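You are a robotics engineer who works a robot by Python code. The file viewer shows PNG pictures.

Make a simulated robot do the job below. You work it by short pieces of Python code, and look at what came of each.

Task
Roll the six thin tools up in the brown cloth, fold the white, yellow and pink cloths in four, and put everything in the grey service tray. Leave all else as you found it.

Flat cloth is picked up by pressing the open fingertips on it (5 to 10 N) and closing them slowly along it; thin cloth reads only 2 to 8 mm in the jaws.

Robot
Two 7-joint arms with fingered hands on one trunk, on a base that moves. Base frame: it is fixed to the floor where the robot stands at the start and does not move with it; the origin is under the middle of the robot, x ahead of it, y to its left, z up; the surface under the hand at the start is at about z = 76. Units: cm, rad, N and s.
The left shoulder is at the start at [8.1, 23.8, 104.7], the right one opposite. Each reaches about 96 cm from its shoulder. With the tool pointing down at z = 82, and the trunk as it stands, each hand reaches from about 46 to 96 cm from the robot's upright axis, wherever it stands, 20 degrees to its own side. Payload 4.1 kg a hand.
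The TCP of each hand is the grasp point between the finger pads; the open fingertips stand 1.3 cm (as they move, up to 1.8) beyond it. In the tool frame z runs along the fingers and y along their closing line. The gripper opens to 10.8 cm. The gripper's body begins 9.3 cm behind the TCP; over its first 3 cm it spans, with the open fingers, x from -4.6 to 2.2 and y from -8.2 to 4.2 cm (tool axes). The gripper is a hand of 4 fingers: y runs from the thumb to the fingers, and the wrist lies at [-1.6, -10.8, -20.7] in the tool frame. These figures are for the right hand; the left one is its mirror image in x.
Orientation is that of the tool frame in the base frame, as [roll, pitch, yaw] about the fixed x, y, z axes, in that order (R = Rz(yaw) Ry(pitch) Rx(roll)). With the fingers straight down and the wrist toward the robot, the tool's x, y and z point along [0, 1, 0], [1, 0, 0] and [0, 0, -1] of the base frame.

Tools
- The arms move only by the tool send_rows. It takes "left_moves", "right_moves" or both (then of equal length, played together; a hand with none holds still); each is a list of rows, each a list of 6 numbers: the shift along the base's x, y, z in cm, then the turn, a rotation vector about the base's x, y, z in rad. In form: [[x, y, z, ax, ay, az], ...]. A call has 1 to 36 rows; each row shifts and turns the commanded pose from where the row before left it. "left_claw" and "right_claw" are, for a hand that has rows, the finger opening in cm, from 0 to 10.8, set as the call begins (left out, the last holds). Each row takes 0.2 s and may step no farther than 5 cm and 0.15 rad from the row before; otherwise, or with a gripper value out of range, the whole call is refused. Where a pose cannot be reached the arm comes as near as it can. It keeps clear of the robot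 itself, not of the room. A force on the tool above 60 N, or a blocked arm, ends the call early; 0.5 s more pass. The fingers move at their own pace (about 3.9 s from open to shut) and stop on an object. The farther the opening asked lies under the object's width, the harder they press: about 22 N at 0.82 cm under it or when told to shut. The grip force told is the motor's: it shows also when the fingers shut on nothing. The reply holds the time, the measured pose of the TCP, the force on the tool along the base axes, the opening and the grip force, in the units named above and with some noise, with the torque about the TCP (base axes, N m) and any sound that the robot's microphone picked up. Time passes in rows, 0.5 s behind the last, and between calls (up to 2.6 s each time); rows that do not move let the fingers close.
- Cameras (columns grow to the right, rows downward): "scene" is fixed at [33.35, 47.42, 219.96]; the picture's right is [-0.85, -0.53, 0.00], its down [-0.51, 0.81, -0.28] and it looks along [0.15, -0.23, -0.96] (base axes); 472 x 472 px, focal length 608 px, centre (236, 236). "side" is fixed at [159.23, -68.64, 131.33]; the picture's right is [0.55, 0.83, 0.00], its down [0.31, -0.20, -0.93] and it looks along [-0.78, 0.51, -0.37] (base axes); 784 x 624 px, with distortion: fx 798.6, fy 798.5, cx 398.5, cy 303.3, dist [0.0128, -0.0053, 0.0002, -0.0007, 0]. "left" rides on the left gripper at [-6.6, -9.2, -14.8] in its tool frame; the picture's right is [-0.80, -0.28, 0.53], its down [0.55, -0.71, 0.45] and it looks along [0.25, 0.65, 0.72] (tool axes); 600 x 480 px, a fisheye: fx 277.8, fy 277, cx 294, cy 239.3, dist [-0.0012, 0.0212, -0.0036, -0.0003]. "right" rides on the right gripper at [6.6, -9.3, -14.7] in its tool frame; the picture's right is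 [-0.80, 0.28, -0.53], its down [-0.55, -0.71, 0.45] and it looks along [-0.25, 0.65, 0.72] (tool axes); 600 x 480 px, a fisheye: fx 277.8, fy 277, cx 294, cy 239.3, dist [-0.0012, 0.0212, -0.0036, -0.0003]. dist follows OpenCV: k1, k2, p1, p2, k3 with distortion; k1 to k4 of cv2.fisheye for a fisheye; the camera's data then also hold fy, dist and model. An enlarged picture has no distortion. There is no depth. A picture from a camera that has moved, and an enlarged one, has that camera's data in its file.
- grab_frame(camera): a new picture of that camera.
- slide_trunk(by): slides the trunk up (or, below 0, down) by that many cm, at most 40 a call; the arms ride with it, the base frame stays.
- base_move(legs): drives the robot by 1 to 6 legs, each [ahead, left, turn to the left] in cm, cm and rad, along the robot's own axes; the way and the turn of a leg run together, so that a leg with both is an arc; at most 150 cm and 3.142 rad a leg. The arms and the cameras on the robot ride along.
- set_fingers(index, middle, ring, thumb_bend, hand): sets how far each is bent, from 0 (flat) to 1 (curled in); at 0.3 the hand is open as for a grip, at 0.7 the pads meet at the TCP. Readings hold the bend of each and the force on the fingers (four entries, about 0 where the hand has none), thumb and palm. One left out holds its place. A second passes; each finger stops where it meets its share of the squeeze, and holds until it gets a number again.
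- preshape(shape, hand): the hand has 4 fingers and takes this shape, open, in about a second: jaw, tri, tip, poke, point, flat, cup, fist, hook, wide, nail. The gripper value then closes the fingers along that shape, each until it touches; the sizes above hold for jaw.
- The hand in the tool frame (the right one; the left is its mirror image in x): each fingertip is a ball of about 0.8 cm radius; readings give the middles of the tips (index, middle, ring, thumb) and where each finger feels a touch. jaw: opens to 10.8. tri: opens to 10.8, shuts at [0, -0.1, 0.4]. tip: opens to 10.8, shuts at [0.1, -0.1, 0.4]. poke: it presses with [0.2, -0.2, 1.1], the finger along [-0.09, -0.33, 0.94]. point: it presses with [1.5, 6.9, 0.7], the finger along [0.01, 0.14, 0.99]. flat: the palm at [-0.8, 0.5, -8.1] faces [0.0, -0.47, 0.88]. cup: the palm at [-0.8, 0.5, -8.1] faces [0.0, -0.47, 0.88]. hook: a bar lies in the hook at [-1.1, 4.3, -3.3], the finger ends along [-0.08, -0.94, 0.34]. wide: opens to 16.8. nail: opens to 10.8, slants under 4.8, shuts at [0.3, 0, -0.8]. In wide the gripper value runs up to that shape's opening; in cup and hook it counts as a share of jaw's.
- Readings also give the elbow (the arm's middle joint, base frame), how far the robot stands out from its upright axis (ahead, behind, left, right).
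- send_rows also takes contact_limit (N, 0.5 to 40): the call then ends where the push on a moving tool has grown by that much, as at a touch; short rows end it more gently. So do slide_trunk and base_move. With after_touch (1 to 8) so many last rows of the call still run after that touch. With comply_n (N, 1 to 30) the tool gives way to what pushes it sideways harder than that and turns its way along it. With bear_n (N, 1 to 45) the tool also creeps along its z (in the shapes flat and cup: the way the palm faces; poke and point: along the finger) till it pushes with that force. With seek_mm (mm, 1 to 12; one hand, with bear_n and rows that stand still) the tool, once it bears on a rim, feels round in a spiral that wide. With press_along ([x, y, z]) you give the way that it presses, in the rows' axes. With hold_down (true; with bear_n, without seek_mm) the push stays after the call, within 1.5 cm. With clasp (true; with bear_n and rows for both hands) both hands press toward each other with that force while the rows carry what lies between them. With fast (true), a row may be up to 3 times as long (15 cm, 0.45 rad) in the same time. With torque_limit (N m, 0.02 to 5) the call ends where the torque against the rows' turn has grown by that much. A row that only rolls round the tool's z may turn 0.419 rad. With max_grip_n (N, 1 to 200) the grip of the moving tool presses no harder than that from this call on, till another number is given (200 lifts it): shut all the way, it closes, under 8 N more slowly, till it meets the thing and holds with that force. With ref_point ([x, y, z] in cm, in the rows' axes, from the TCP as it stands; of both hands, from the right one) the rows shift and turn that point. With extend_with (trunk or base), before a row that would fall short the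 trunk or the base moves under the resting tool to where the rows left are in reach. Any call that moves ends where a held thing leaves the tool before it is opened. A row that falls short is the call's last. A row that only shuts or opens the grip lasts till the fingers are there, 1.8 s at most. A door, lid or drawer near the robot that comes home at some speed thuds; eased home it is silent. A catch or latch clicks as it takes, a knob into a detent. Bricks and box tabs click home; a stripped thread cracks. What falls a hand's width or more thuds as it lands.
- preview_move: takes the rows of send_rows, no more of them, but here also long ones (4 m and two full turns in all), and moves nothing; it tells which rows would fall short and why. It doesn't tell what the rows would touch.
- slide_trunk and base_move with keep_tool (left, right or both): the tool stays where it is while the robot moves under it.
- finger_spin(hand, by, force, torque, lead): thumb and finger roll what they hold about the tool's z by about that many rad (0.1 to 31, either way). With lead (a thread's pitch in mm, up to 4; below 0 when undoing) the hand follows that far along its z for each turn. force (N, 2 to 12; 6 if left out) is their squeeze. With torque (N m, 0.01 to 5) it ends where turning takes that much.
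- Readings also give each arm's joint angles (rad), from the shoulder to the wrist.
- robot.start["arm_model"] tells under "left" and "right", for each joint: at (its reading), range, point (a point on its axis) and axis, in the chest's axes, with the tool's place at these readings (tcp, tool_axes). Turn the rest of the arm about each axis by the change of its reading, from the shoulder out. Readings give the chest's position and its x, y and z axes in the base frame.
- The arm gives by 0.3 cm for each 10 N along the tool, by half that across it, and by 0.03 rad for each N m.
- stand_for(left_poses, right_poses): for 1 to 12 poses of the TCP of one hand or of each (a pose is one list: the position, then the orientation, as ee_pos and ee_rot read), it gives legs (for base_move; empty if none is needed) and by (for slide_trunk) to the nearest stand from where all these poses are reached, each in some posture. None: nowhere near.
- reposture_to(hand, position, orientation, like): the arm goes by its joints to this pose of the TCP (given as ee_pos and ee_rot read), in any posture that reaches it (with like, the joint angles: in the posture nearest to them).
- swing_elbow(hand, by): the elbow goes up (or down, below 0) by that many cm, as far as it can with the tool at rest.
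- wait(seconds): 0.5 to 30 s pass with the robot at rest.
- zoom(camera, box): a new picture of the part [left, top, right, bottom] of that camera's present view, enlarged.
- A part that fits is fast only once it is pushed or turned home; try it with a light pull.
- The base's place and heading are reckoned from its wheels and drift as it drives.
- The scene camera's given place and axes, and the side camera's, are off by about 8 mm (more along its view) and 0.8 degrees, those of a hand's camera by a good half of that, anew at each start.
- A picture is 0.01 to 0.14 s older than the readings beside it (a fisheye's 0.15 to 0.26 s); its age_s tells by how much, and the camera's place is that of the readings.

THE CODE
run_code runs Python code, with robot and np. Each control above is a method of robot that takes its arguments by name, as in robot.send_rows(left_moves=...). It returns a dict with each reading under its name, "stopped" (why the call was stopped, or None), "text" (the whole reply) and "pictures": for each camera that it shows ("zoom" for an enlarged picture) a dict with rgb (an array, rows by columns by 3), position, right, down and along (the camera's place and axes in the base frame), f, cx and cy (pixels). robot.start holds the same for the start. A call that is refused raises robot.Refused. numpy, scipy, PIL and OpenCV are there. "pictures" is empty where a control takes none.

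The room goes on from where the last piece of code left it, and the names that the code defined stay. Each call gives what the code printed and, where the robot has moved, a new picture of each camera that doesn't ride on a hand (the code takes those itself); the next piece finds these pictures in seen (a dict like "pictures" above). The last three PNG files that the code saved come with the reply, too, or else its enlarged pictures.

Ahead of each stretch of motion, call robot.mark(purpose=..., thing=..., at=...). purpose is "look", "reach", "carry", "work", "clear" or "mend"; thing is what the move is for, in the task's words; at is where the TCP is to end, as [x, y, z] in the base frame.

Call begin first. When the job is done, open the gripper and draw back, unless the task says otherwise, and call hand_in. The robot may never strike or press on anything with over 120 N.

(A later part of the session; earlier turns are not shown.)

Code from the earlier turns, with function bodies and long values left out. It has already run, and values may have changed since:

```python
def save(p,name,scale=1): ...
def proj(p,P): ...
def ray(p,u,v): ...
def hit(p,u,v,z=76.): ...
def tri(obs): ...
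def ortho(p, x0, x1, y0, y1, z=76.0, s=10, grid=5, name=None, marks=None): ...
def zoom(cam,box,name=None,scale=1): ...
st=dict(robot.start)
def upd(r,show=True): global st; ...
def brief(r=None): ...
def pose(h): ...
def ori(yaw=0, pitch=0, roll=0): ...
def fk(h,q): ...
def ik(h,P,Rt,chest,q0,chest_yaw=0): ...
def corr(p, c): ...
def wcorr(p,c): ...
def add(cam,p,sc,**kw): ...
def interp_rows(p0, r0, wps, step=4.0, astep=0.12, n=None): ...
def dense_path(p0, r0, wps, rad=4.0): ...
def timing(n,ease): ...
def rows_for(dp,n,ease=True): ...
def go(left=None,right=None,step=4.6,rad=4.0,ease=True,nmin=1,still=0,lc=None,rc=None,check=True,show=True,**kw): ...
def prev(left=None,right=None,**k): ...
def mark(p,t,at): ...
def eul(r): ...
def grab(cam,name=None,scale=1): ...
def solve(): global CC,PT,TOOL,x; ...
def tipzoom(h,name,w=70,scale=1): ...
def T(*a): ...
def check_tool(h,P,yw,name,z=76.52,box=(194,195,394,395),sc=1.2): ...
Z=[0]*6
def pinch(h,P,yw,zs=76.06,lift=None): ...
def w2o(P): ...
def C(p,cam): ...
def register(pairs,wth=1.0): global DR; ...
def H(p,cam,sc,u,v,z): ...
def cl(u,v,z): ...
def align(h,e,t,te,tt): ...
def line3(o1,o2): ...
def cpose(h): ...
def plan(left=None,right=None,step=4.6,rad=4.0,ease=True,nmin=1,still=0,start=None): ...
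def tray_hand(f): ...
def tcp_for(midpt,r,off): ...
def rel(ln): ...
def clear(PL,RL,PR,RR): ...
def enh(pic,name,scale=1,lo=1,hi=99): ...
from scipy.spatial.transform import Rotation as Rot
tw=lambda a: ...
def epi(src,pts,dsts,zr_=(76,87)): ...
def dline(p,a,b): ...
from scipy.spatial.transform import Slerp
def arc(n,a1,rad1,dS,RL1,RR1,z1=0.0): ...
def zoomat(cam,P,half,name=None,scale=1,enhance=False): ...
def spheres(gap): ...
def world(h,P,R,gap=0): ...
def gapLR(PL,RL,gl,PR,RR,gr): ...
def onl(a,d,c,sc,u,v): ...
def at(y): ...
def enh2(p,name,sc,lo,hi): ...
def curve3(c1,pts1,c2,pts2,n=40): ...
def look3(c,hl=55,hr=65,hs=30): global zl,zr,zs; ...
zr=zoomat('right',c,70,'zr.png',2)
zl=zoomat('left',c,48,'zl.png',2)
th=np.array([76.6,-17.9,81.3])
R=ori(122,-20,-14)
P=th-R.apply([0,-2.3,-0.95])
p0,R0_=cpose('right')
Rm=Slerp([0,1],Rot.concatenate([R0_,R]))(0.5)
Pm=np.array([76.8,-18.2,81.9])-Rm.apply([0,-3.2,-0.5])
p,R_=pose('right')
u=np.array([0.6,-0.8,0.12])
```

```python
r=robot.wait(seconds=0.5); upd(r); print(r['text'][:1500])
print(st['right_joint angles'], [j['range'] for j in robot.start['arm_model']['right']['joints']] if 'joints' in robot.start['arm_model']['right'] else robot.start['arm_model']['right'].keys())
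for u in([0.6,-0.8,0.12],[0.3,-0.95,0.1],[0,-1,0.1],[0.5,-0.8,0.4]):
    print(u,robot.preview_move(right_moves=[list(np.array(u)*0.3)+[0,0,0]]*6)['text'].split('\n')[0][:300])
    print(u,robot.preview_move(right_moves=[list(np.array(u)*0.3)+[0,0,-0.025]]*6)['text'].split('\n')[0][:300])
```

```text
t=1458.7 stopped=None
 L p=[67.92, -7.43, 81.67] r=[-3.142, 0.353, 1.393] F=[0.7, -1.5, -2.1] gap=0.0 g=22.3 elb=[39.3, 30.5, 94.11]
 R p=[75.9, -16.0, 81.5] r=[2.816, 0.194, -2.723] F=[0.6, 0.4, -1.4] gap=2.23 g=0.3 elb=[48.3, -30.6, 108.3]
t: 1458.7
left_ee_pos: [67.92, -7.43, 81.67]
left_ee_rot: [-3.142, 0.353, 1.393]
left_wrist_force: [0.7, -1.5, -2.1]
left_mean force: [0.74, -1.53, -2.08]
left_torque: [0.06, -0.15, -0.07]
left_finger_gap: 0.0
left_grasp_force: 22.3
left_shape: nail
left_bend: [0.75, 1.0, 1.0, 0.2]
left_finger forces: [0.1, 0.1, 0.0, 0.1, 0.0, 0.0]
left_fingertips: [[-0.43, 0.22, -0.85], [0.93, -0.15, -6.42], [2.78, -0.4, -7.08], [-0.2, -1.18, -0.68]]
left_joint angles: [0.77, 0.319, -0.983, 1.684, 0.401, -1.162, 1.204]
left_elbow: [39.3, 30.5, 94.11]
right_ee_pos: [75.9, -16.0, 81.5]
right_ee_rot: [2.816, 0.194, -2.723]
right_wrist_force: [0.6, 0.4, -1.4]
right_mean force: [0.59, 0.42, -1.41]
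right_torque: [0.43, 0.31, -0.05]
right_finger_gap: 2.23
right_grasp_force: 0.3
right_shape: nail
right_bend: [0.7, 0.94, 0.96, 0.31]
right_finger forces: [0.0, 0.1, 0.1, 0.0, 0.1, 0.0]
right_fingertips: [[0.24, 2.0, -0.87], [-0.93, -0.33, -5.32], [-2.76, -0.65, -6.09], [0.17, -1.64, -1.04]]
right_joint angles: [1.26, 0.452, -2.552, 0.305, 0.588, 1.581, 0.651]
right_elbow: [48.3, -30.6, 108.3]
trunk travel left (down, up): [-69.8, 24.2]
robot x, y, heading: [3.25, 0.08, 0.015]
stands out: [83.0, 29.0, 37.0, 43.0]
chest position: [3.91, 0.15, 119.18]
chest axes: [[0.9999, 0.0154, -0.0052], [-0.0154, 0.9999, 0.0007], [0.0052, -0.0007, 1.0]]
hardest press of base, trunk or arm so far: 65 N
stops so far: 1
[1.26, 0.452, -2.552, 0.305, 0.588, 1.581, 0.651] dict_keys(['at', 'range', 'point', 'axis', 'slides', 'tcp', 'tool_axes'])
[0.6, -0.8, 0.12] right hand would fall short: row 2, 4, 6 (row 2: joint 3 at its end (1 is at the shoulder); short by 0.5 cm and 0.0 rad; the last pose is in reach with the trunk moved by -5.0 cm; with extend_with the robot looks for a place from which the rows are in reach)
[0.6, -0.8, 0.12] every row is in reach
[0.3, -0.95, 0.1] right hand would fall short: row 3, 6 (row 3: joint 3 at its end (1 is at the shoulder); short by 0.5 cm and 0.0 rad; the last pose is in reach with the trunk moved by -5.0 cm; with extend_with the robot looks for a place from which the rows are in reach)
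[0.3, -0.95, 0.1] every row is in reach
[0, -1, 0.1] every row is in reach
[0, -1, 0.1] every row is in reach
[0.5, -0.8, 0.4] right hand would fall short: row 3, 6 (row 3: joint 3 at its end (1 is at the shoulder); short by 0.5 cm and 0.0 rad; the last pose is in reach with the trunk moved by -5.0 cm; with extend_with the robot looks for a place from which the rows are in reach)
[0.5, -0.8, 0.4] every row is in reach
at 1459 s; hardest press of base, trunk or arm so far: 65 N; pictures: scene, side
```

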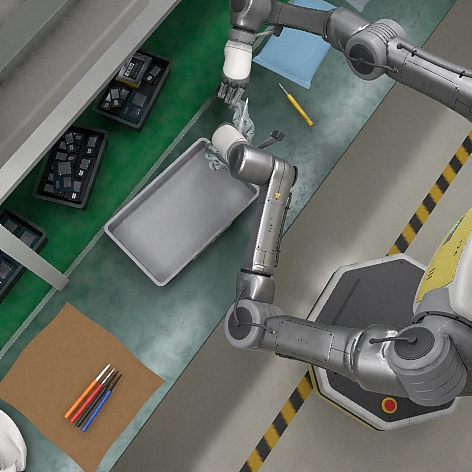

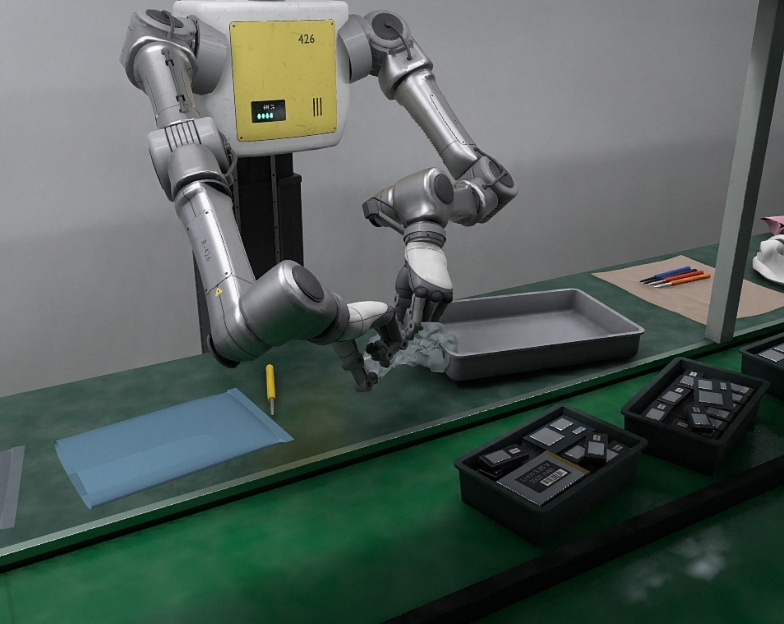

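```python
r=upd(robot.send_rows(right_moves=[[0,-0.2,0.03,0,0,0]]*6+[Z]*2,left_moves=[[0,0.18,-0.03,0,0,0]]*6+[Z]*2,left_claw=0))
r=upd(robot.wait(seconds=0.5),False)
look3(np.array([73.5,-15.5,80.5]),60,85,40)
```

```text
t=1462.6 stopped=stopped in row 1 (right hand): the held thing left the tool; the commanded pose is now the measured one
 L p=[68.03, -7.36, 81.6] r=[3.14, 0.354, 1.392] F=[1.0, -1.6, -1.5] gap=0.0 g=21.8 elb=[39.3, 30.5, 94.11]
 R p=[75.87, -16.13, 81.5] r=[2.816, 0.194, -2.723] F=[0.3, 1.1, -1.2] gap=3.08 g=0.1 elb=[48.3, -30.8, 108.4]
at 1466 s; hardest press of base, trunk or arm so far: 65 N; pictures: scene, side, zl.png, zr.png, zs.png
```

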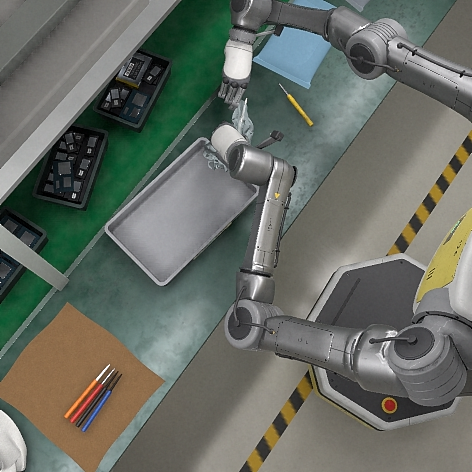

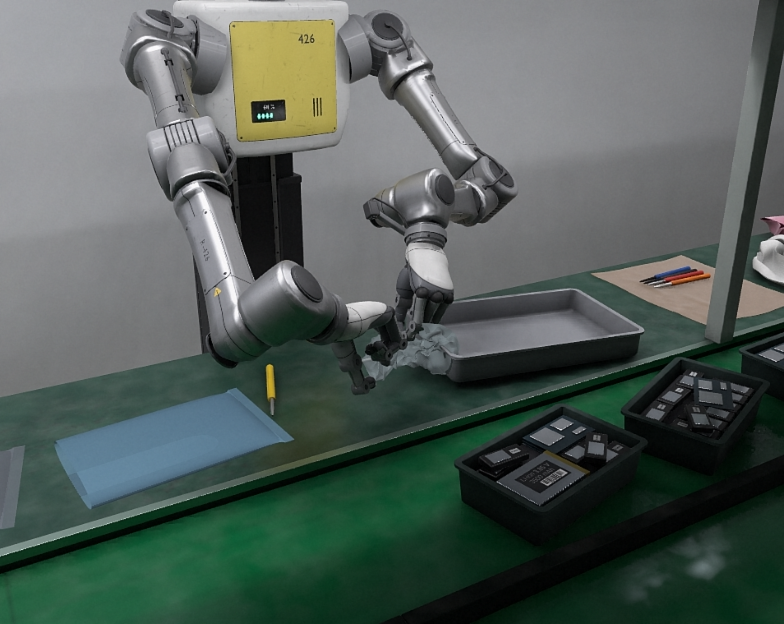

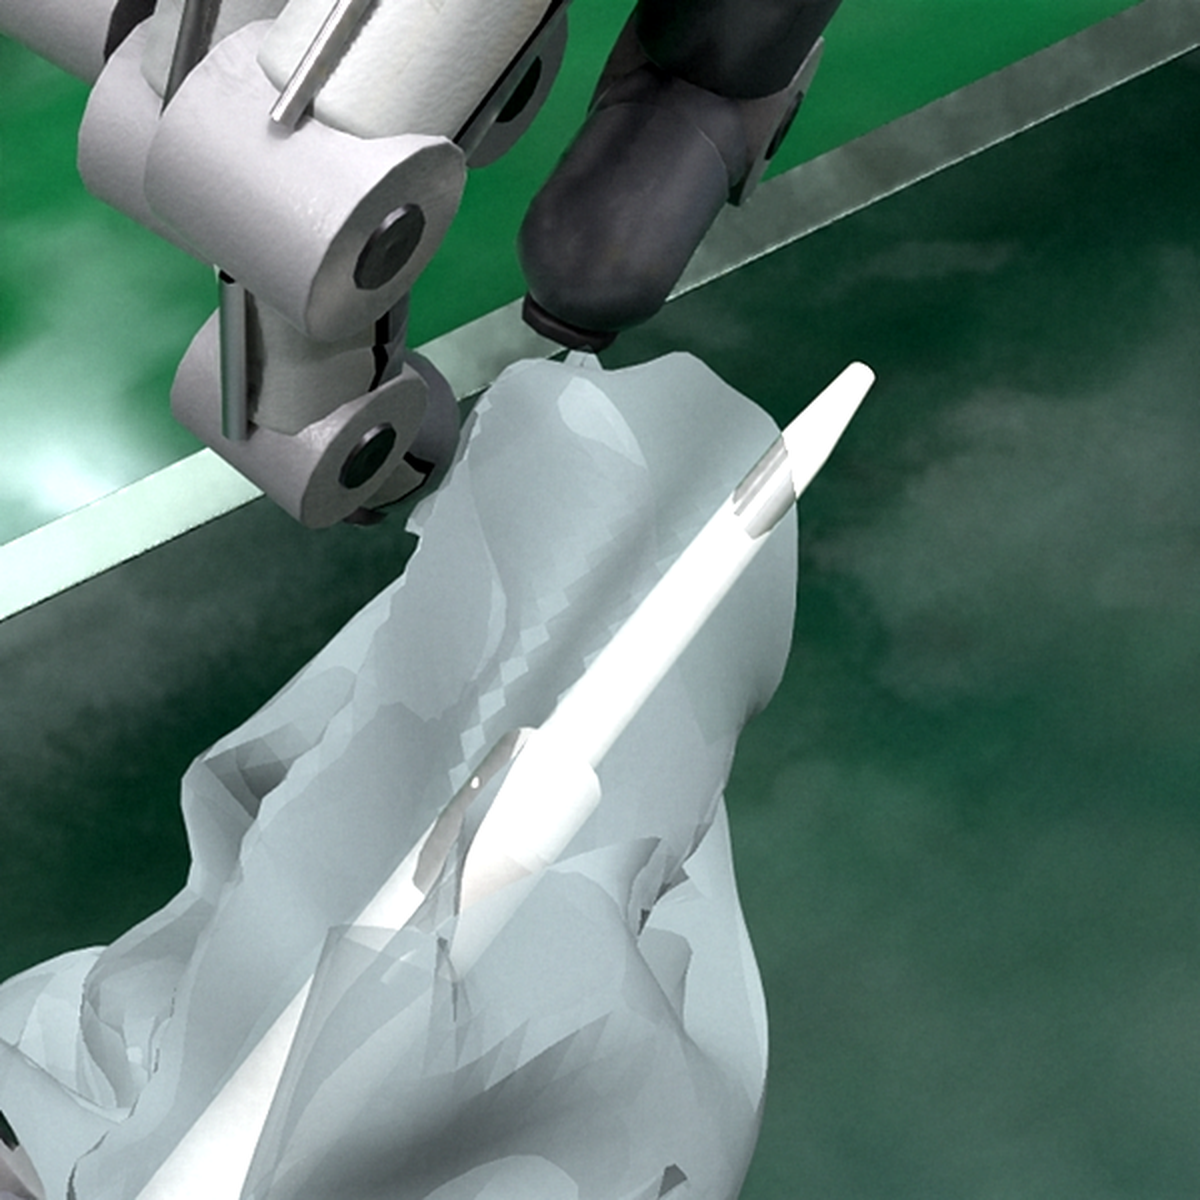

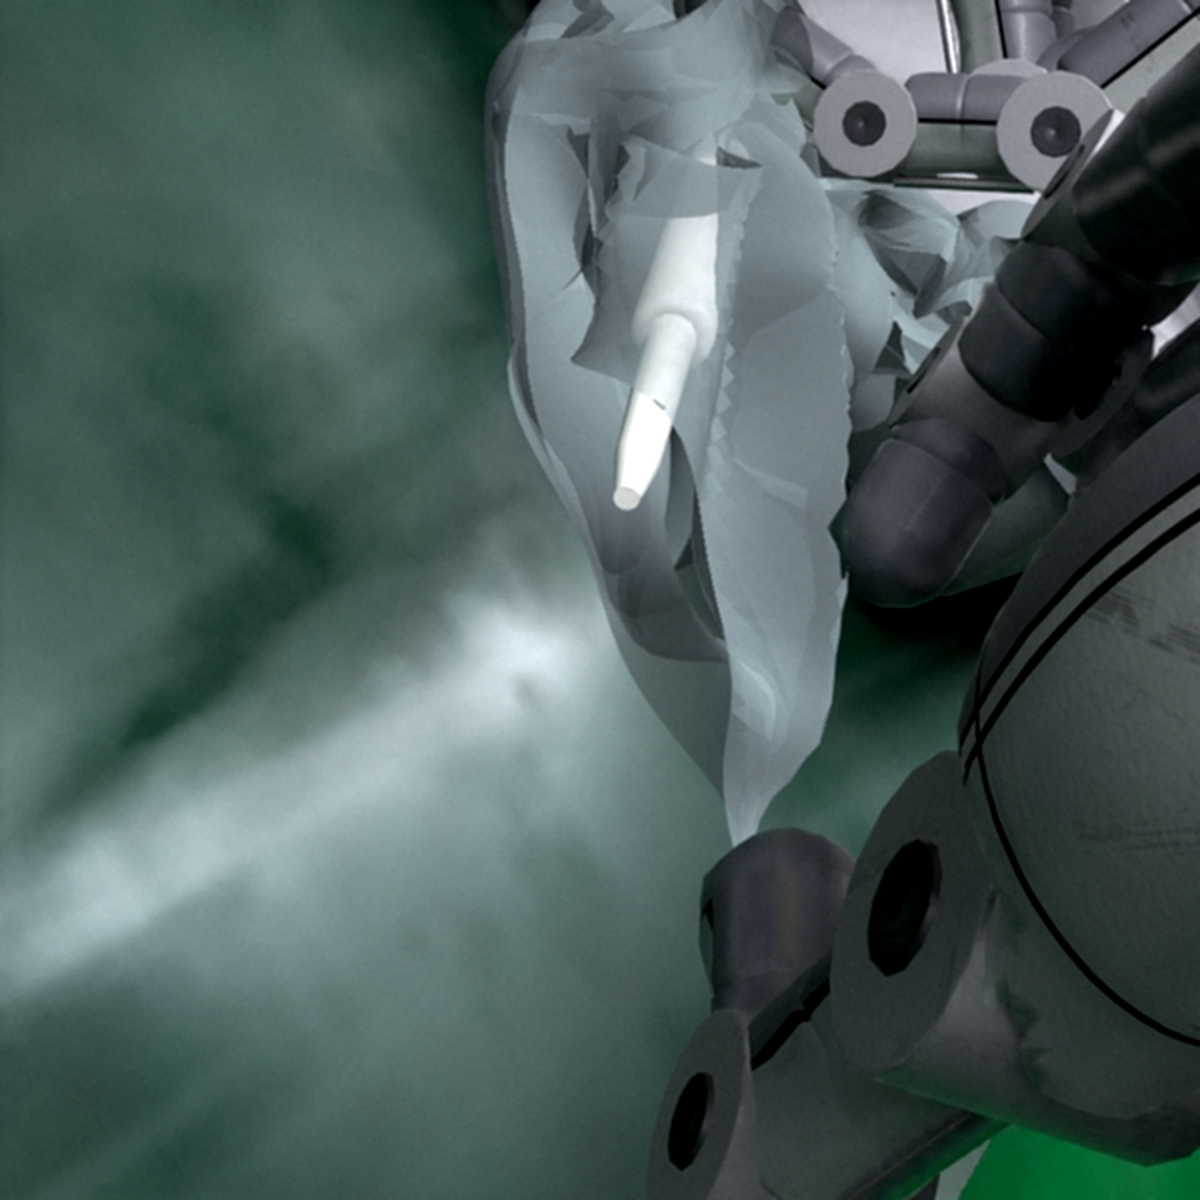

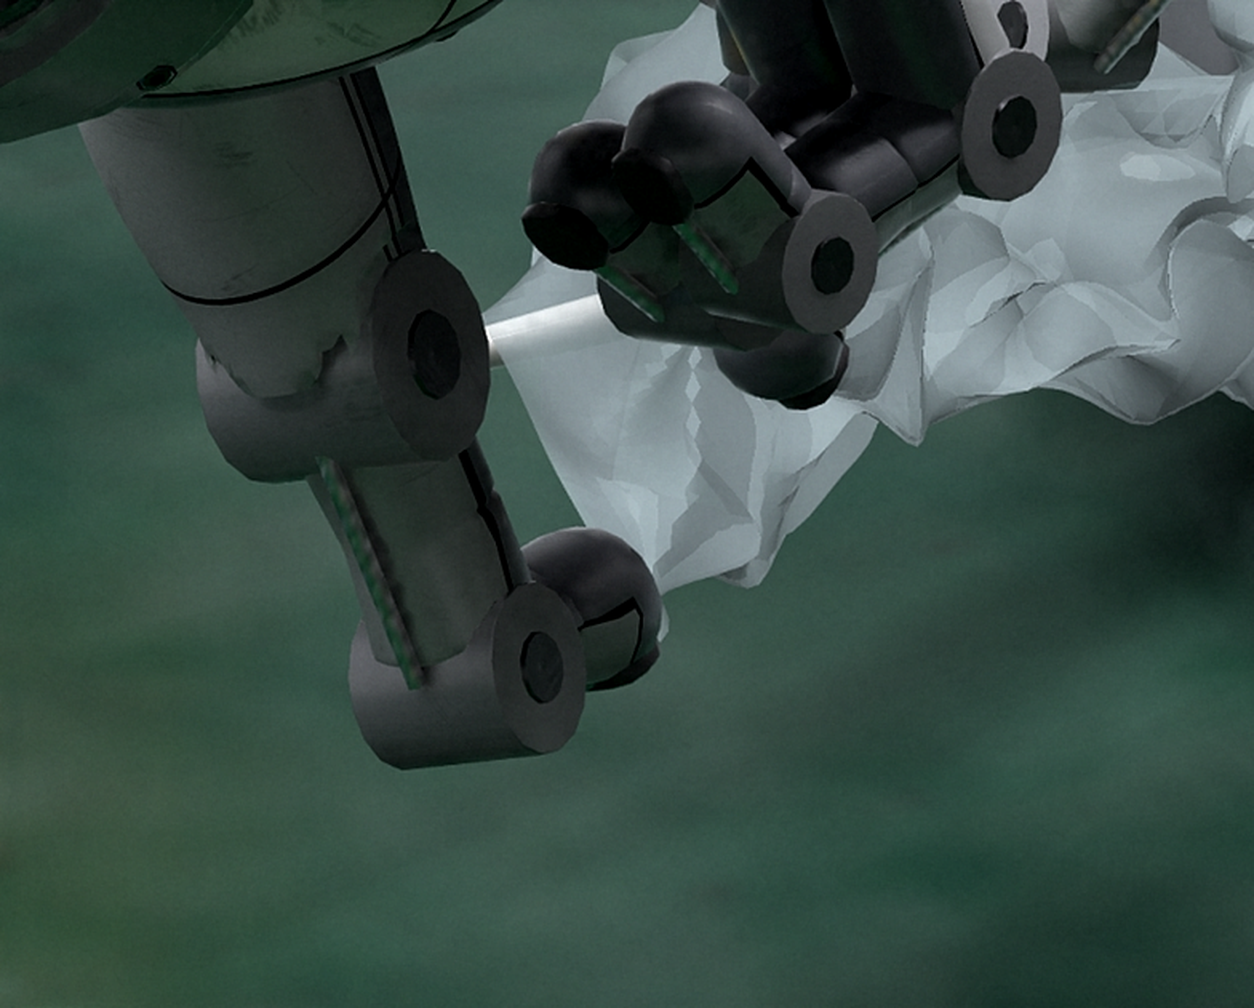

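```python
r=upd(robot.send_rows(right_moves=[[0,-0.2,0.05,0,0,0]]*6+[Z]*2,left_moves=[[0,0.15,-0.02,0,0,0]]*6+[Z]*2,left_claw=0))
r=upd(robot.wait(seconds=0.5),False)
look3(np.array([73.5,-15.5,80.5]),60,85,40)
```

```text
t=1470.9 stopped=None
 L p=[67.94, -6.4, 81.49] r=[-3.142, 0.354, 1.391] F=[0.2, 0.0, 0.1] gap=0.0 g=21.6 elb=[39.0, 31.3, 94.0]
 R p=[75.81, -17.3, 81.81] r=[2.816, 0.194, -2.721] F=[1.8, -1.1, -1.0] gap=3.02 g=0.1 elb=[48.3, -31.4, 108.6]
at 1474 s; hardest press of base, trunk or arm so far: 65 N; pictures: scene, side, zl.png, zr.png, zs.png
```

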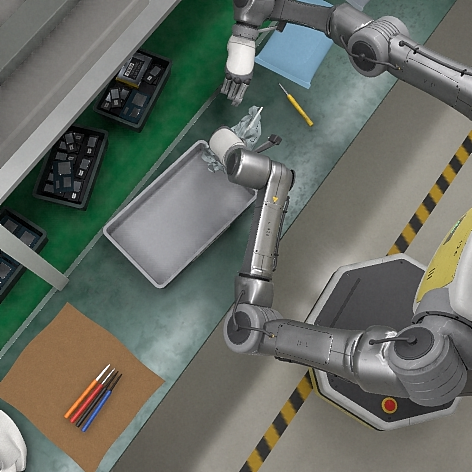

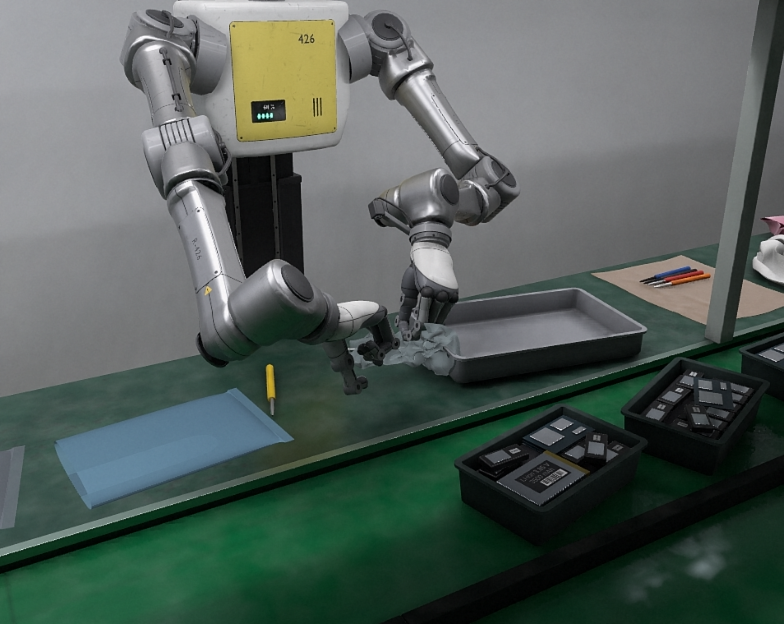

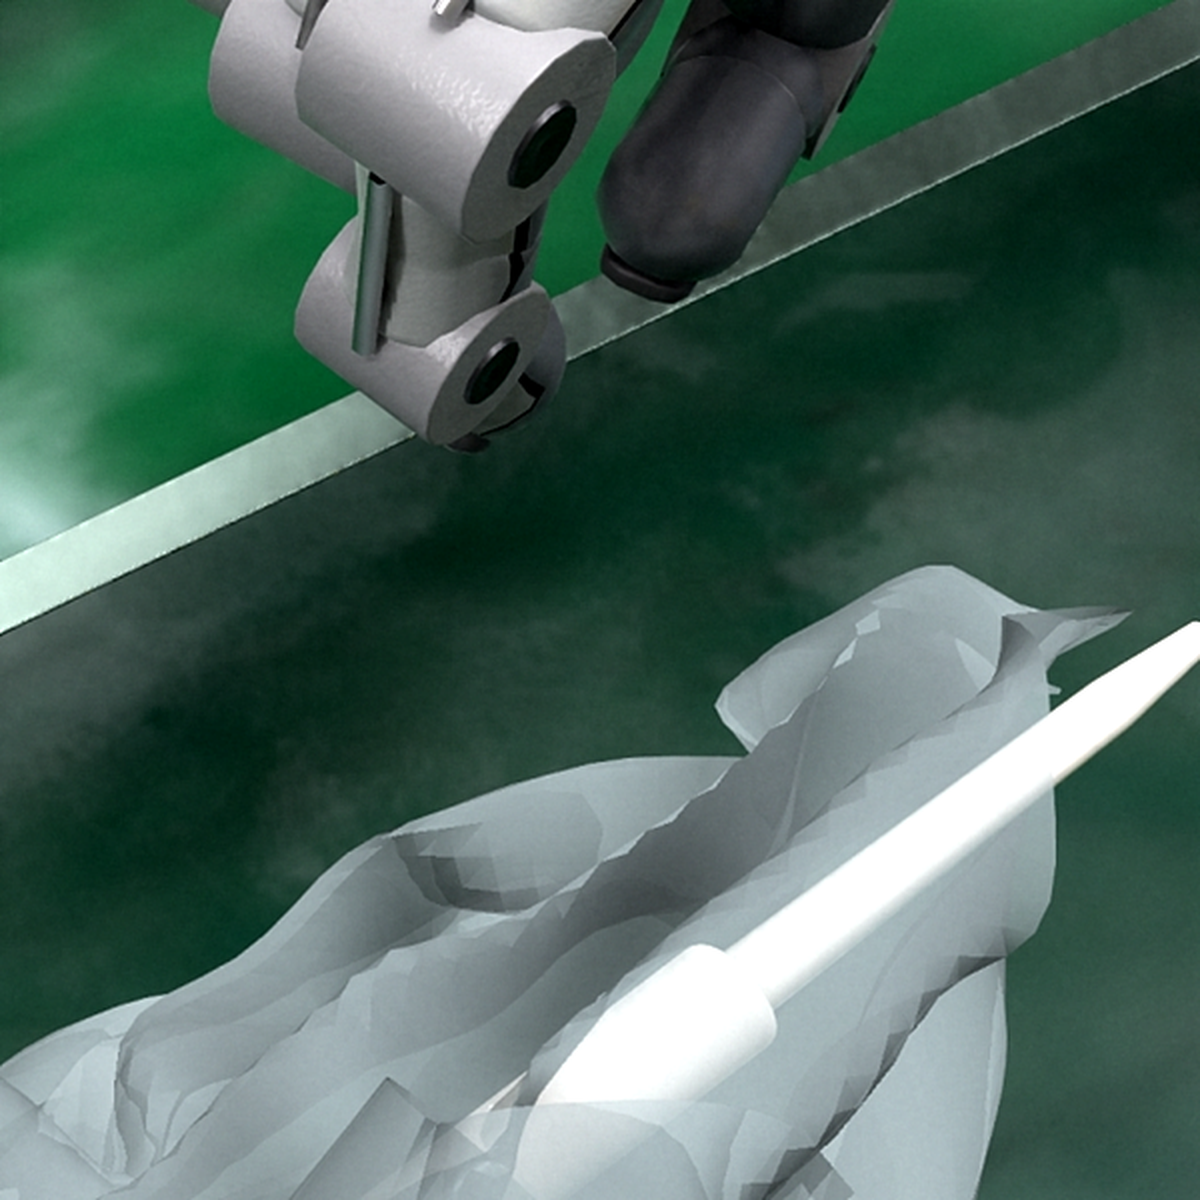

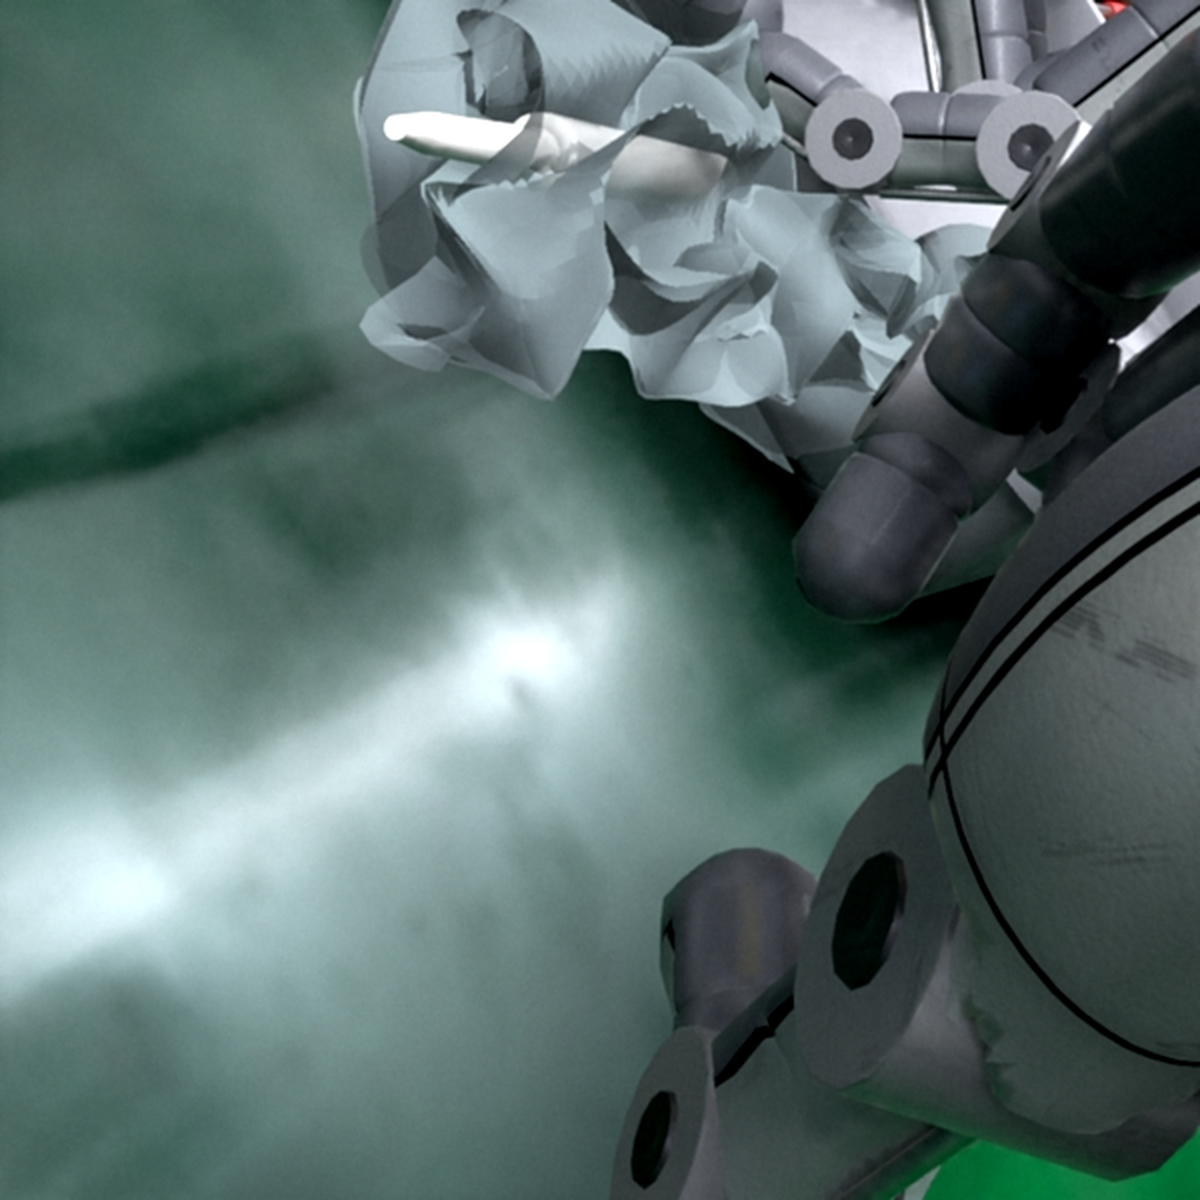

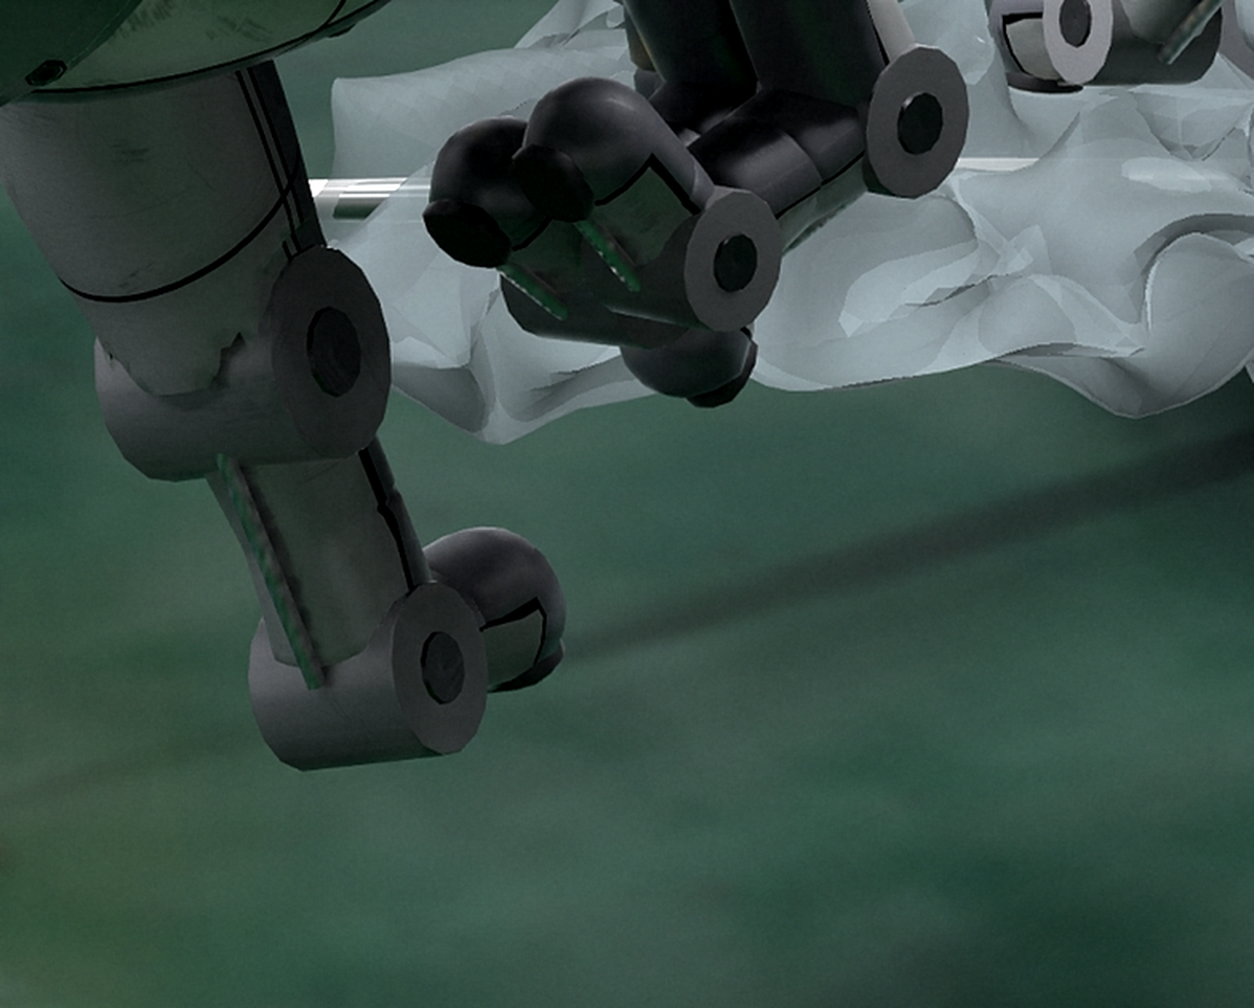

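```python
tip,e=T(('left',zl,2,1200,630),('right',zr,2,395,127)); sh,e2=T(('left',zl,2,738,985),('right',zr,2,568,150)); print(tip,e,sh,e2)
b=(sh-tip)/np.linalg.norm(sh-tip); az=np.degrees(np.arctan2(-b[0],b[1])); print(b,az)
RR=ori(az,0,33); Pp=tip+b*1.05-RR.apply([0.3,0,-0.62]); Pa=Pp-b*2.6
print(Pp,Pa,gapLR(*pose('left'),0,Pp,RR,2.0))
p0,R0_=cpose('right'); Rm=Slerp([0,1],Rot.concatenate([R0_,RR]))(0.55)
mark('reach','silver tool (shaft)',list(Pp))
r=go(right=[((74.0,-22.5,82.8),Rm),(Pa,RR)],left=[cpose('left'),cpose('left')],lc=0,rc=2.0,rad=4.0)
r=upd(robot.wait(seconds=0.5),False)
look3(tip+b*1.5,45,65,28)
```

```text
[ 68.5  -18.14  82.78] [0.02 0.02] [ 68.47 -13.58  81.93] [0.2 0.2]
[-0.00646741  0.98304632 -0.18324328] 0.37694047959714744
[ 68.49264295 -17.02172819  81.90422709] [ 68.50945821 -19.57764863  82.38065963] (8.6, 1, 0)
t=1478.2 stopped=None
 L p=[67.93, -6.44, 81.49] r=[-3.142, 0.354, 1.391] F=[-1.0, -0.2, -1.1] gap=0.0 g=21.9 elb=[39.0, 31.3, 94.0]
 R p=[68.2, -19.6, 82.54] r=[-3.139, -0.581, 1.573] F=[2.9, -1.3, -2.2] gap=2.12 g=0.1 elb=[32.7, -54.0, 109.2]
at 1482 s; hardest press of base, trunk or arm so far: 65 N; pictures: scene, side, zl.png, zr.png, zs.png
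```

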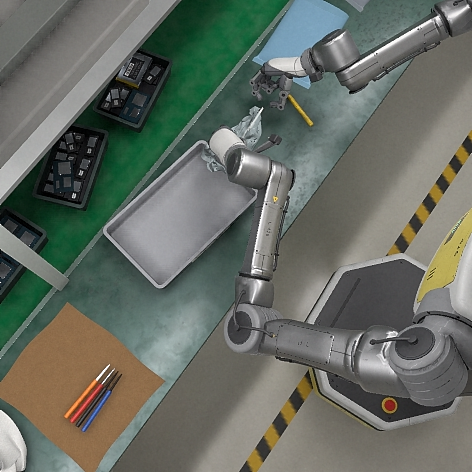

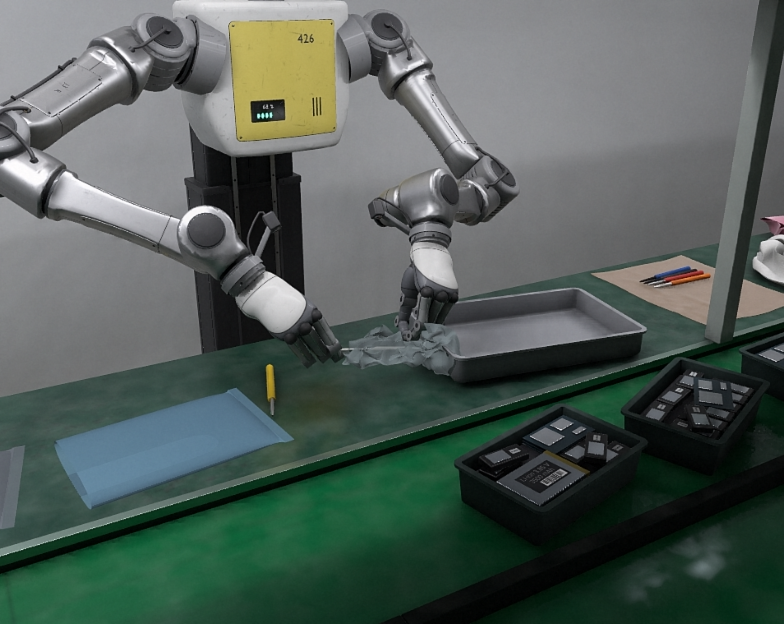

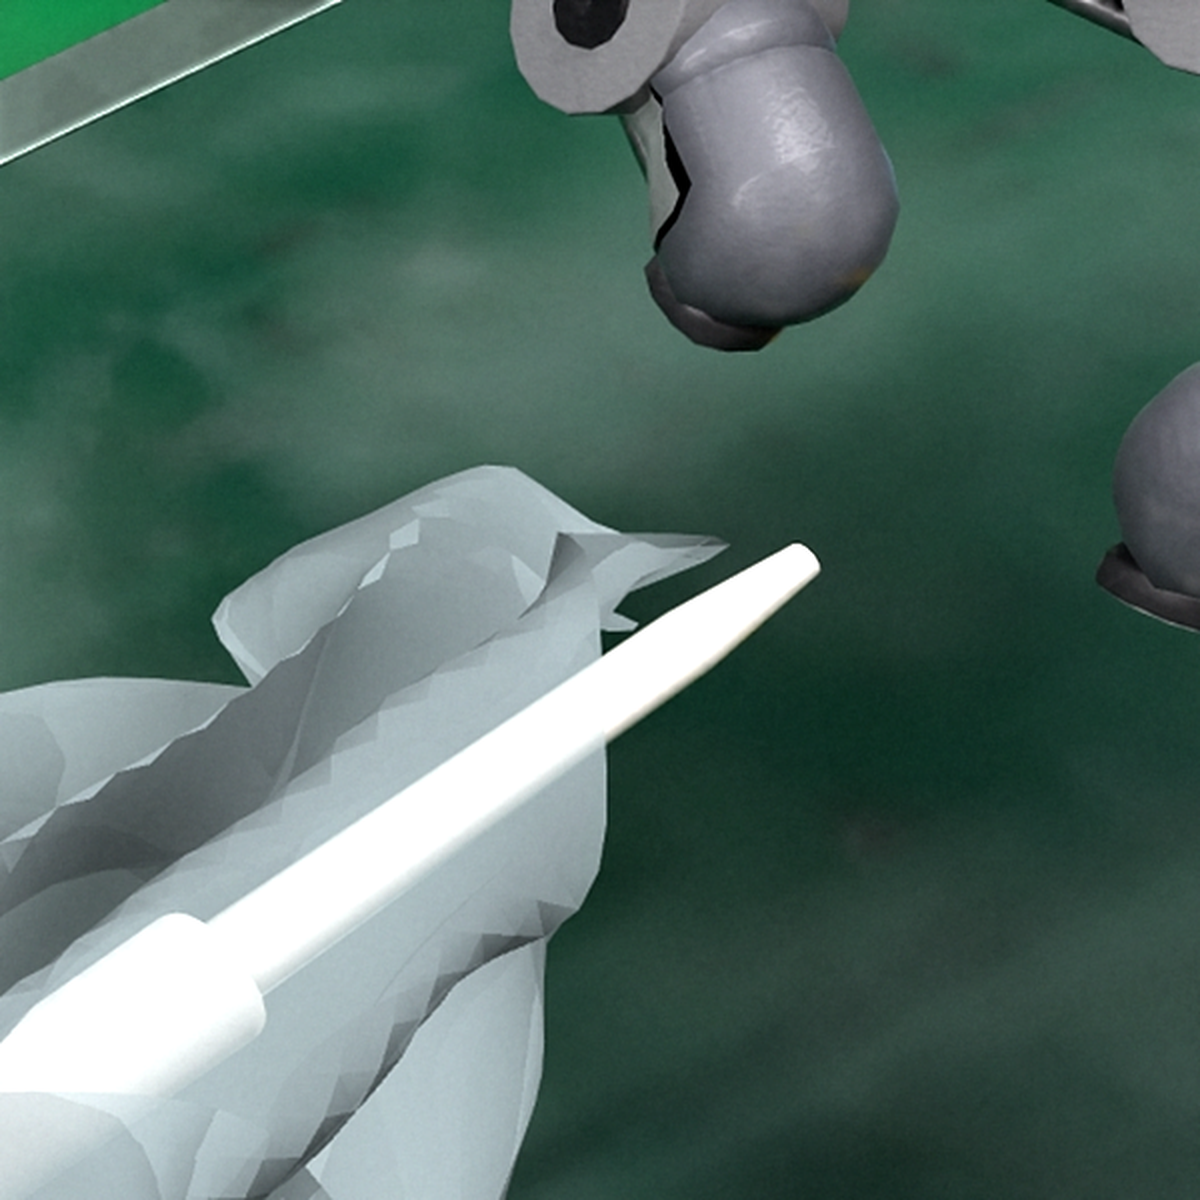

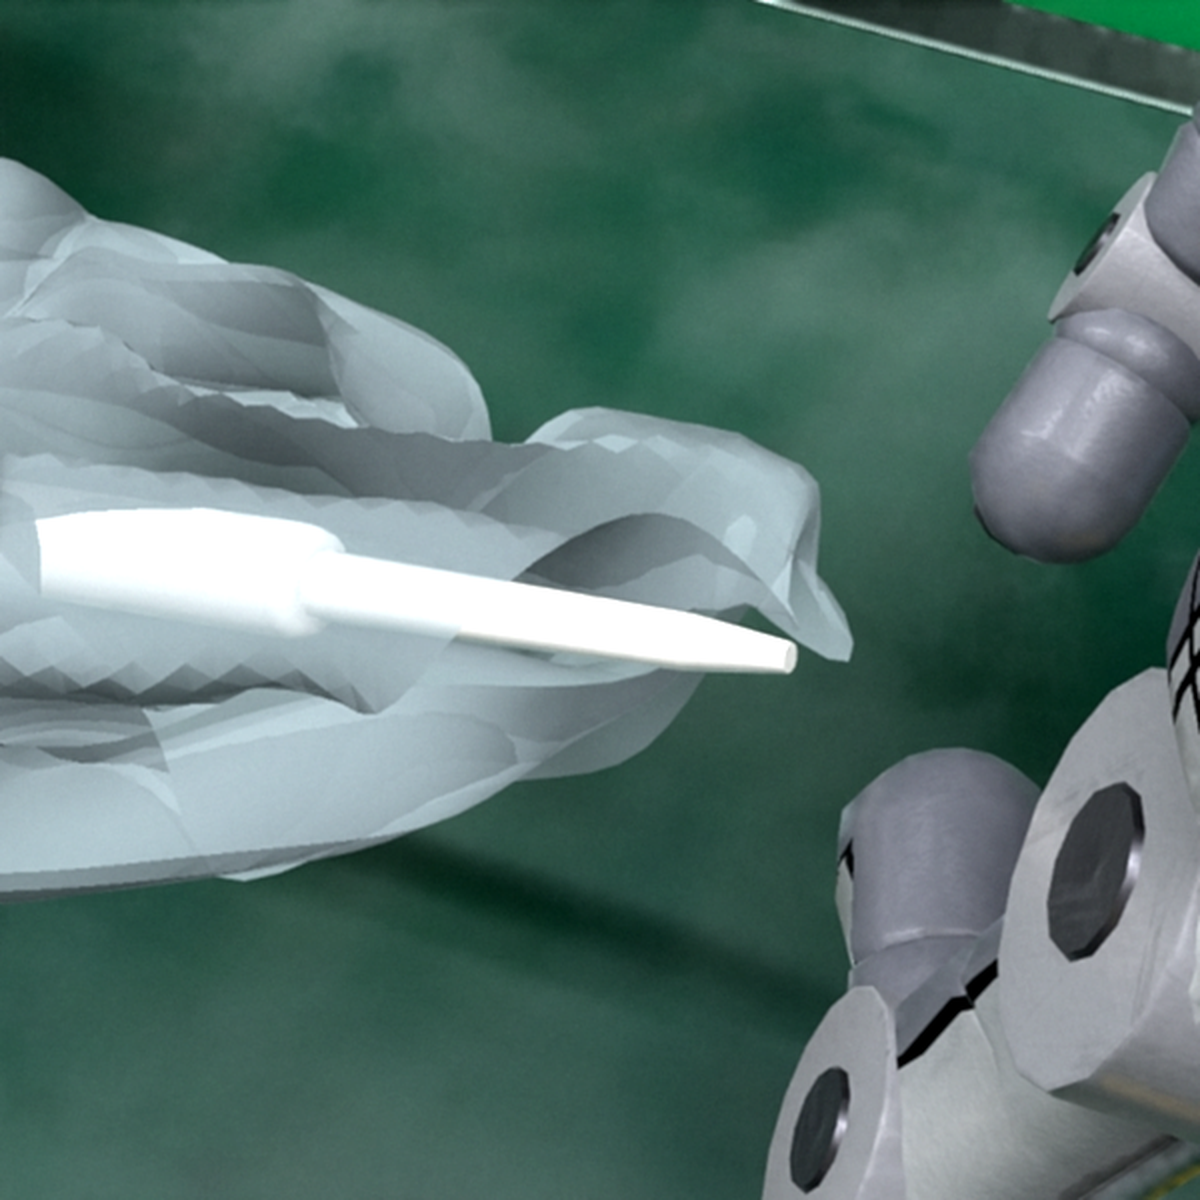

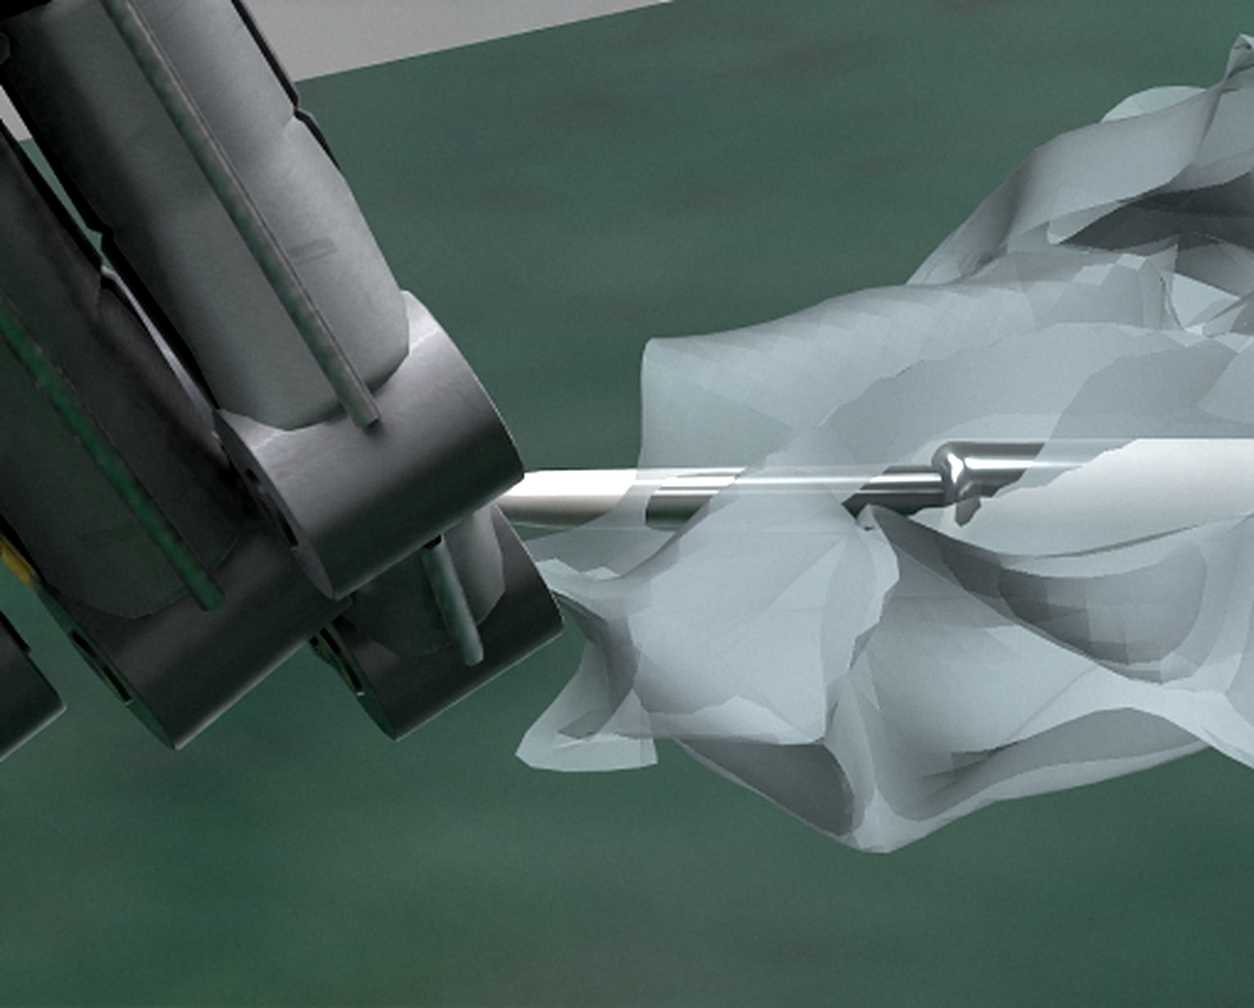

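```python
print(pose('left')[0], pose('right')[0])
import inspect
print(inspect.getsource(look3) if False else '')
look3(np.array([68.5,-17,82.5]),60,60,60)
```

```text
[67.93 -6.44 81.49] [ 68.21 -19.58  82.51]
at 1488 s; hardest press of base, trunk or arm so far: 65 N; pictures: zl.png, zr.png, zs.png
```

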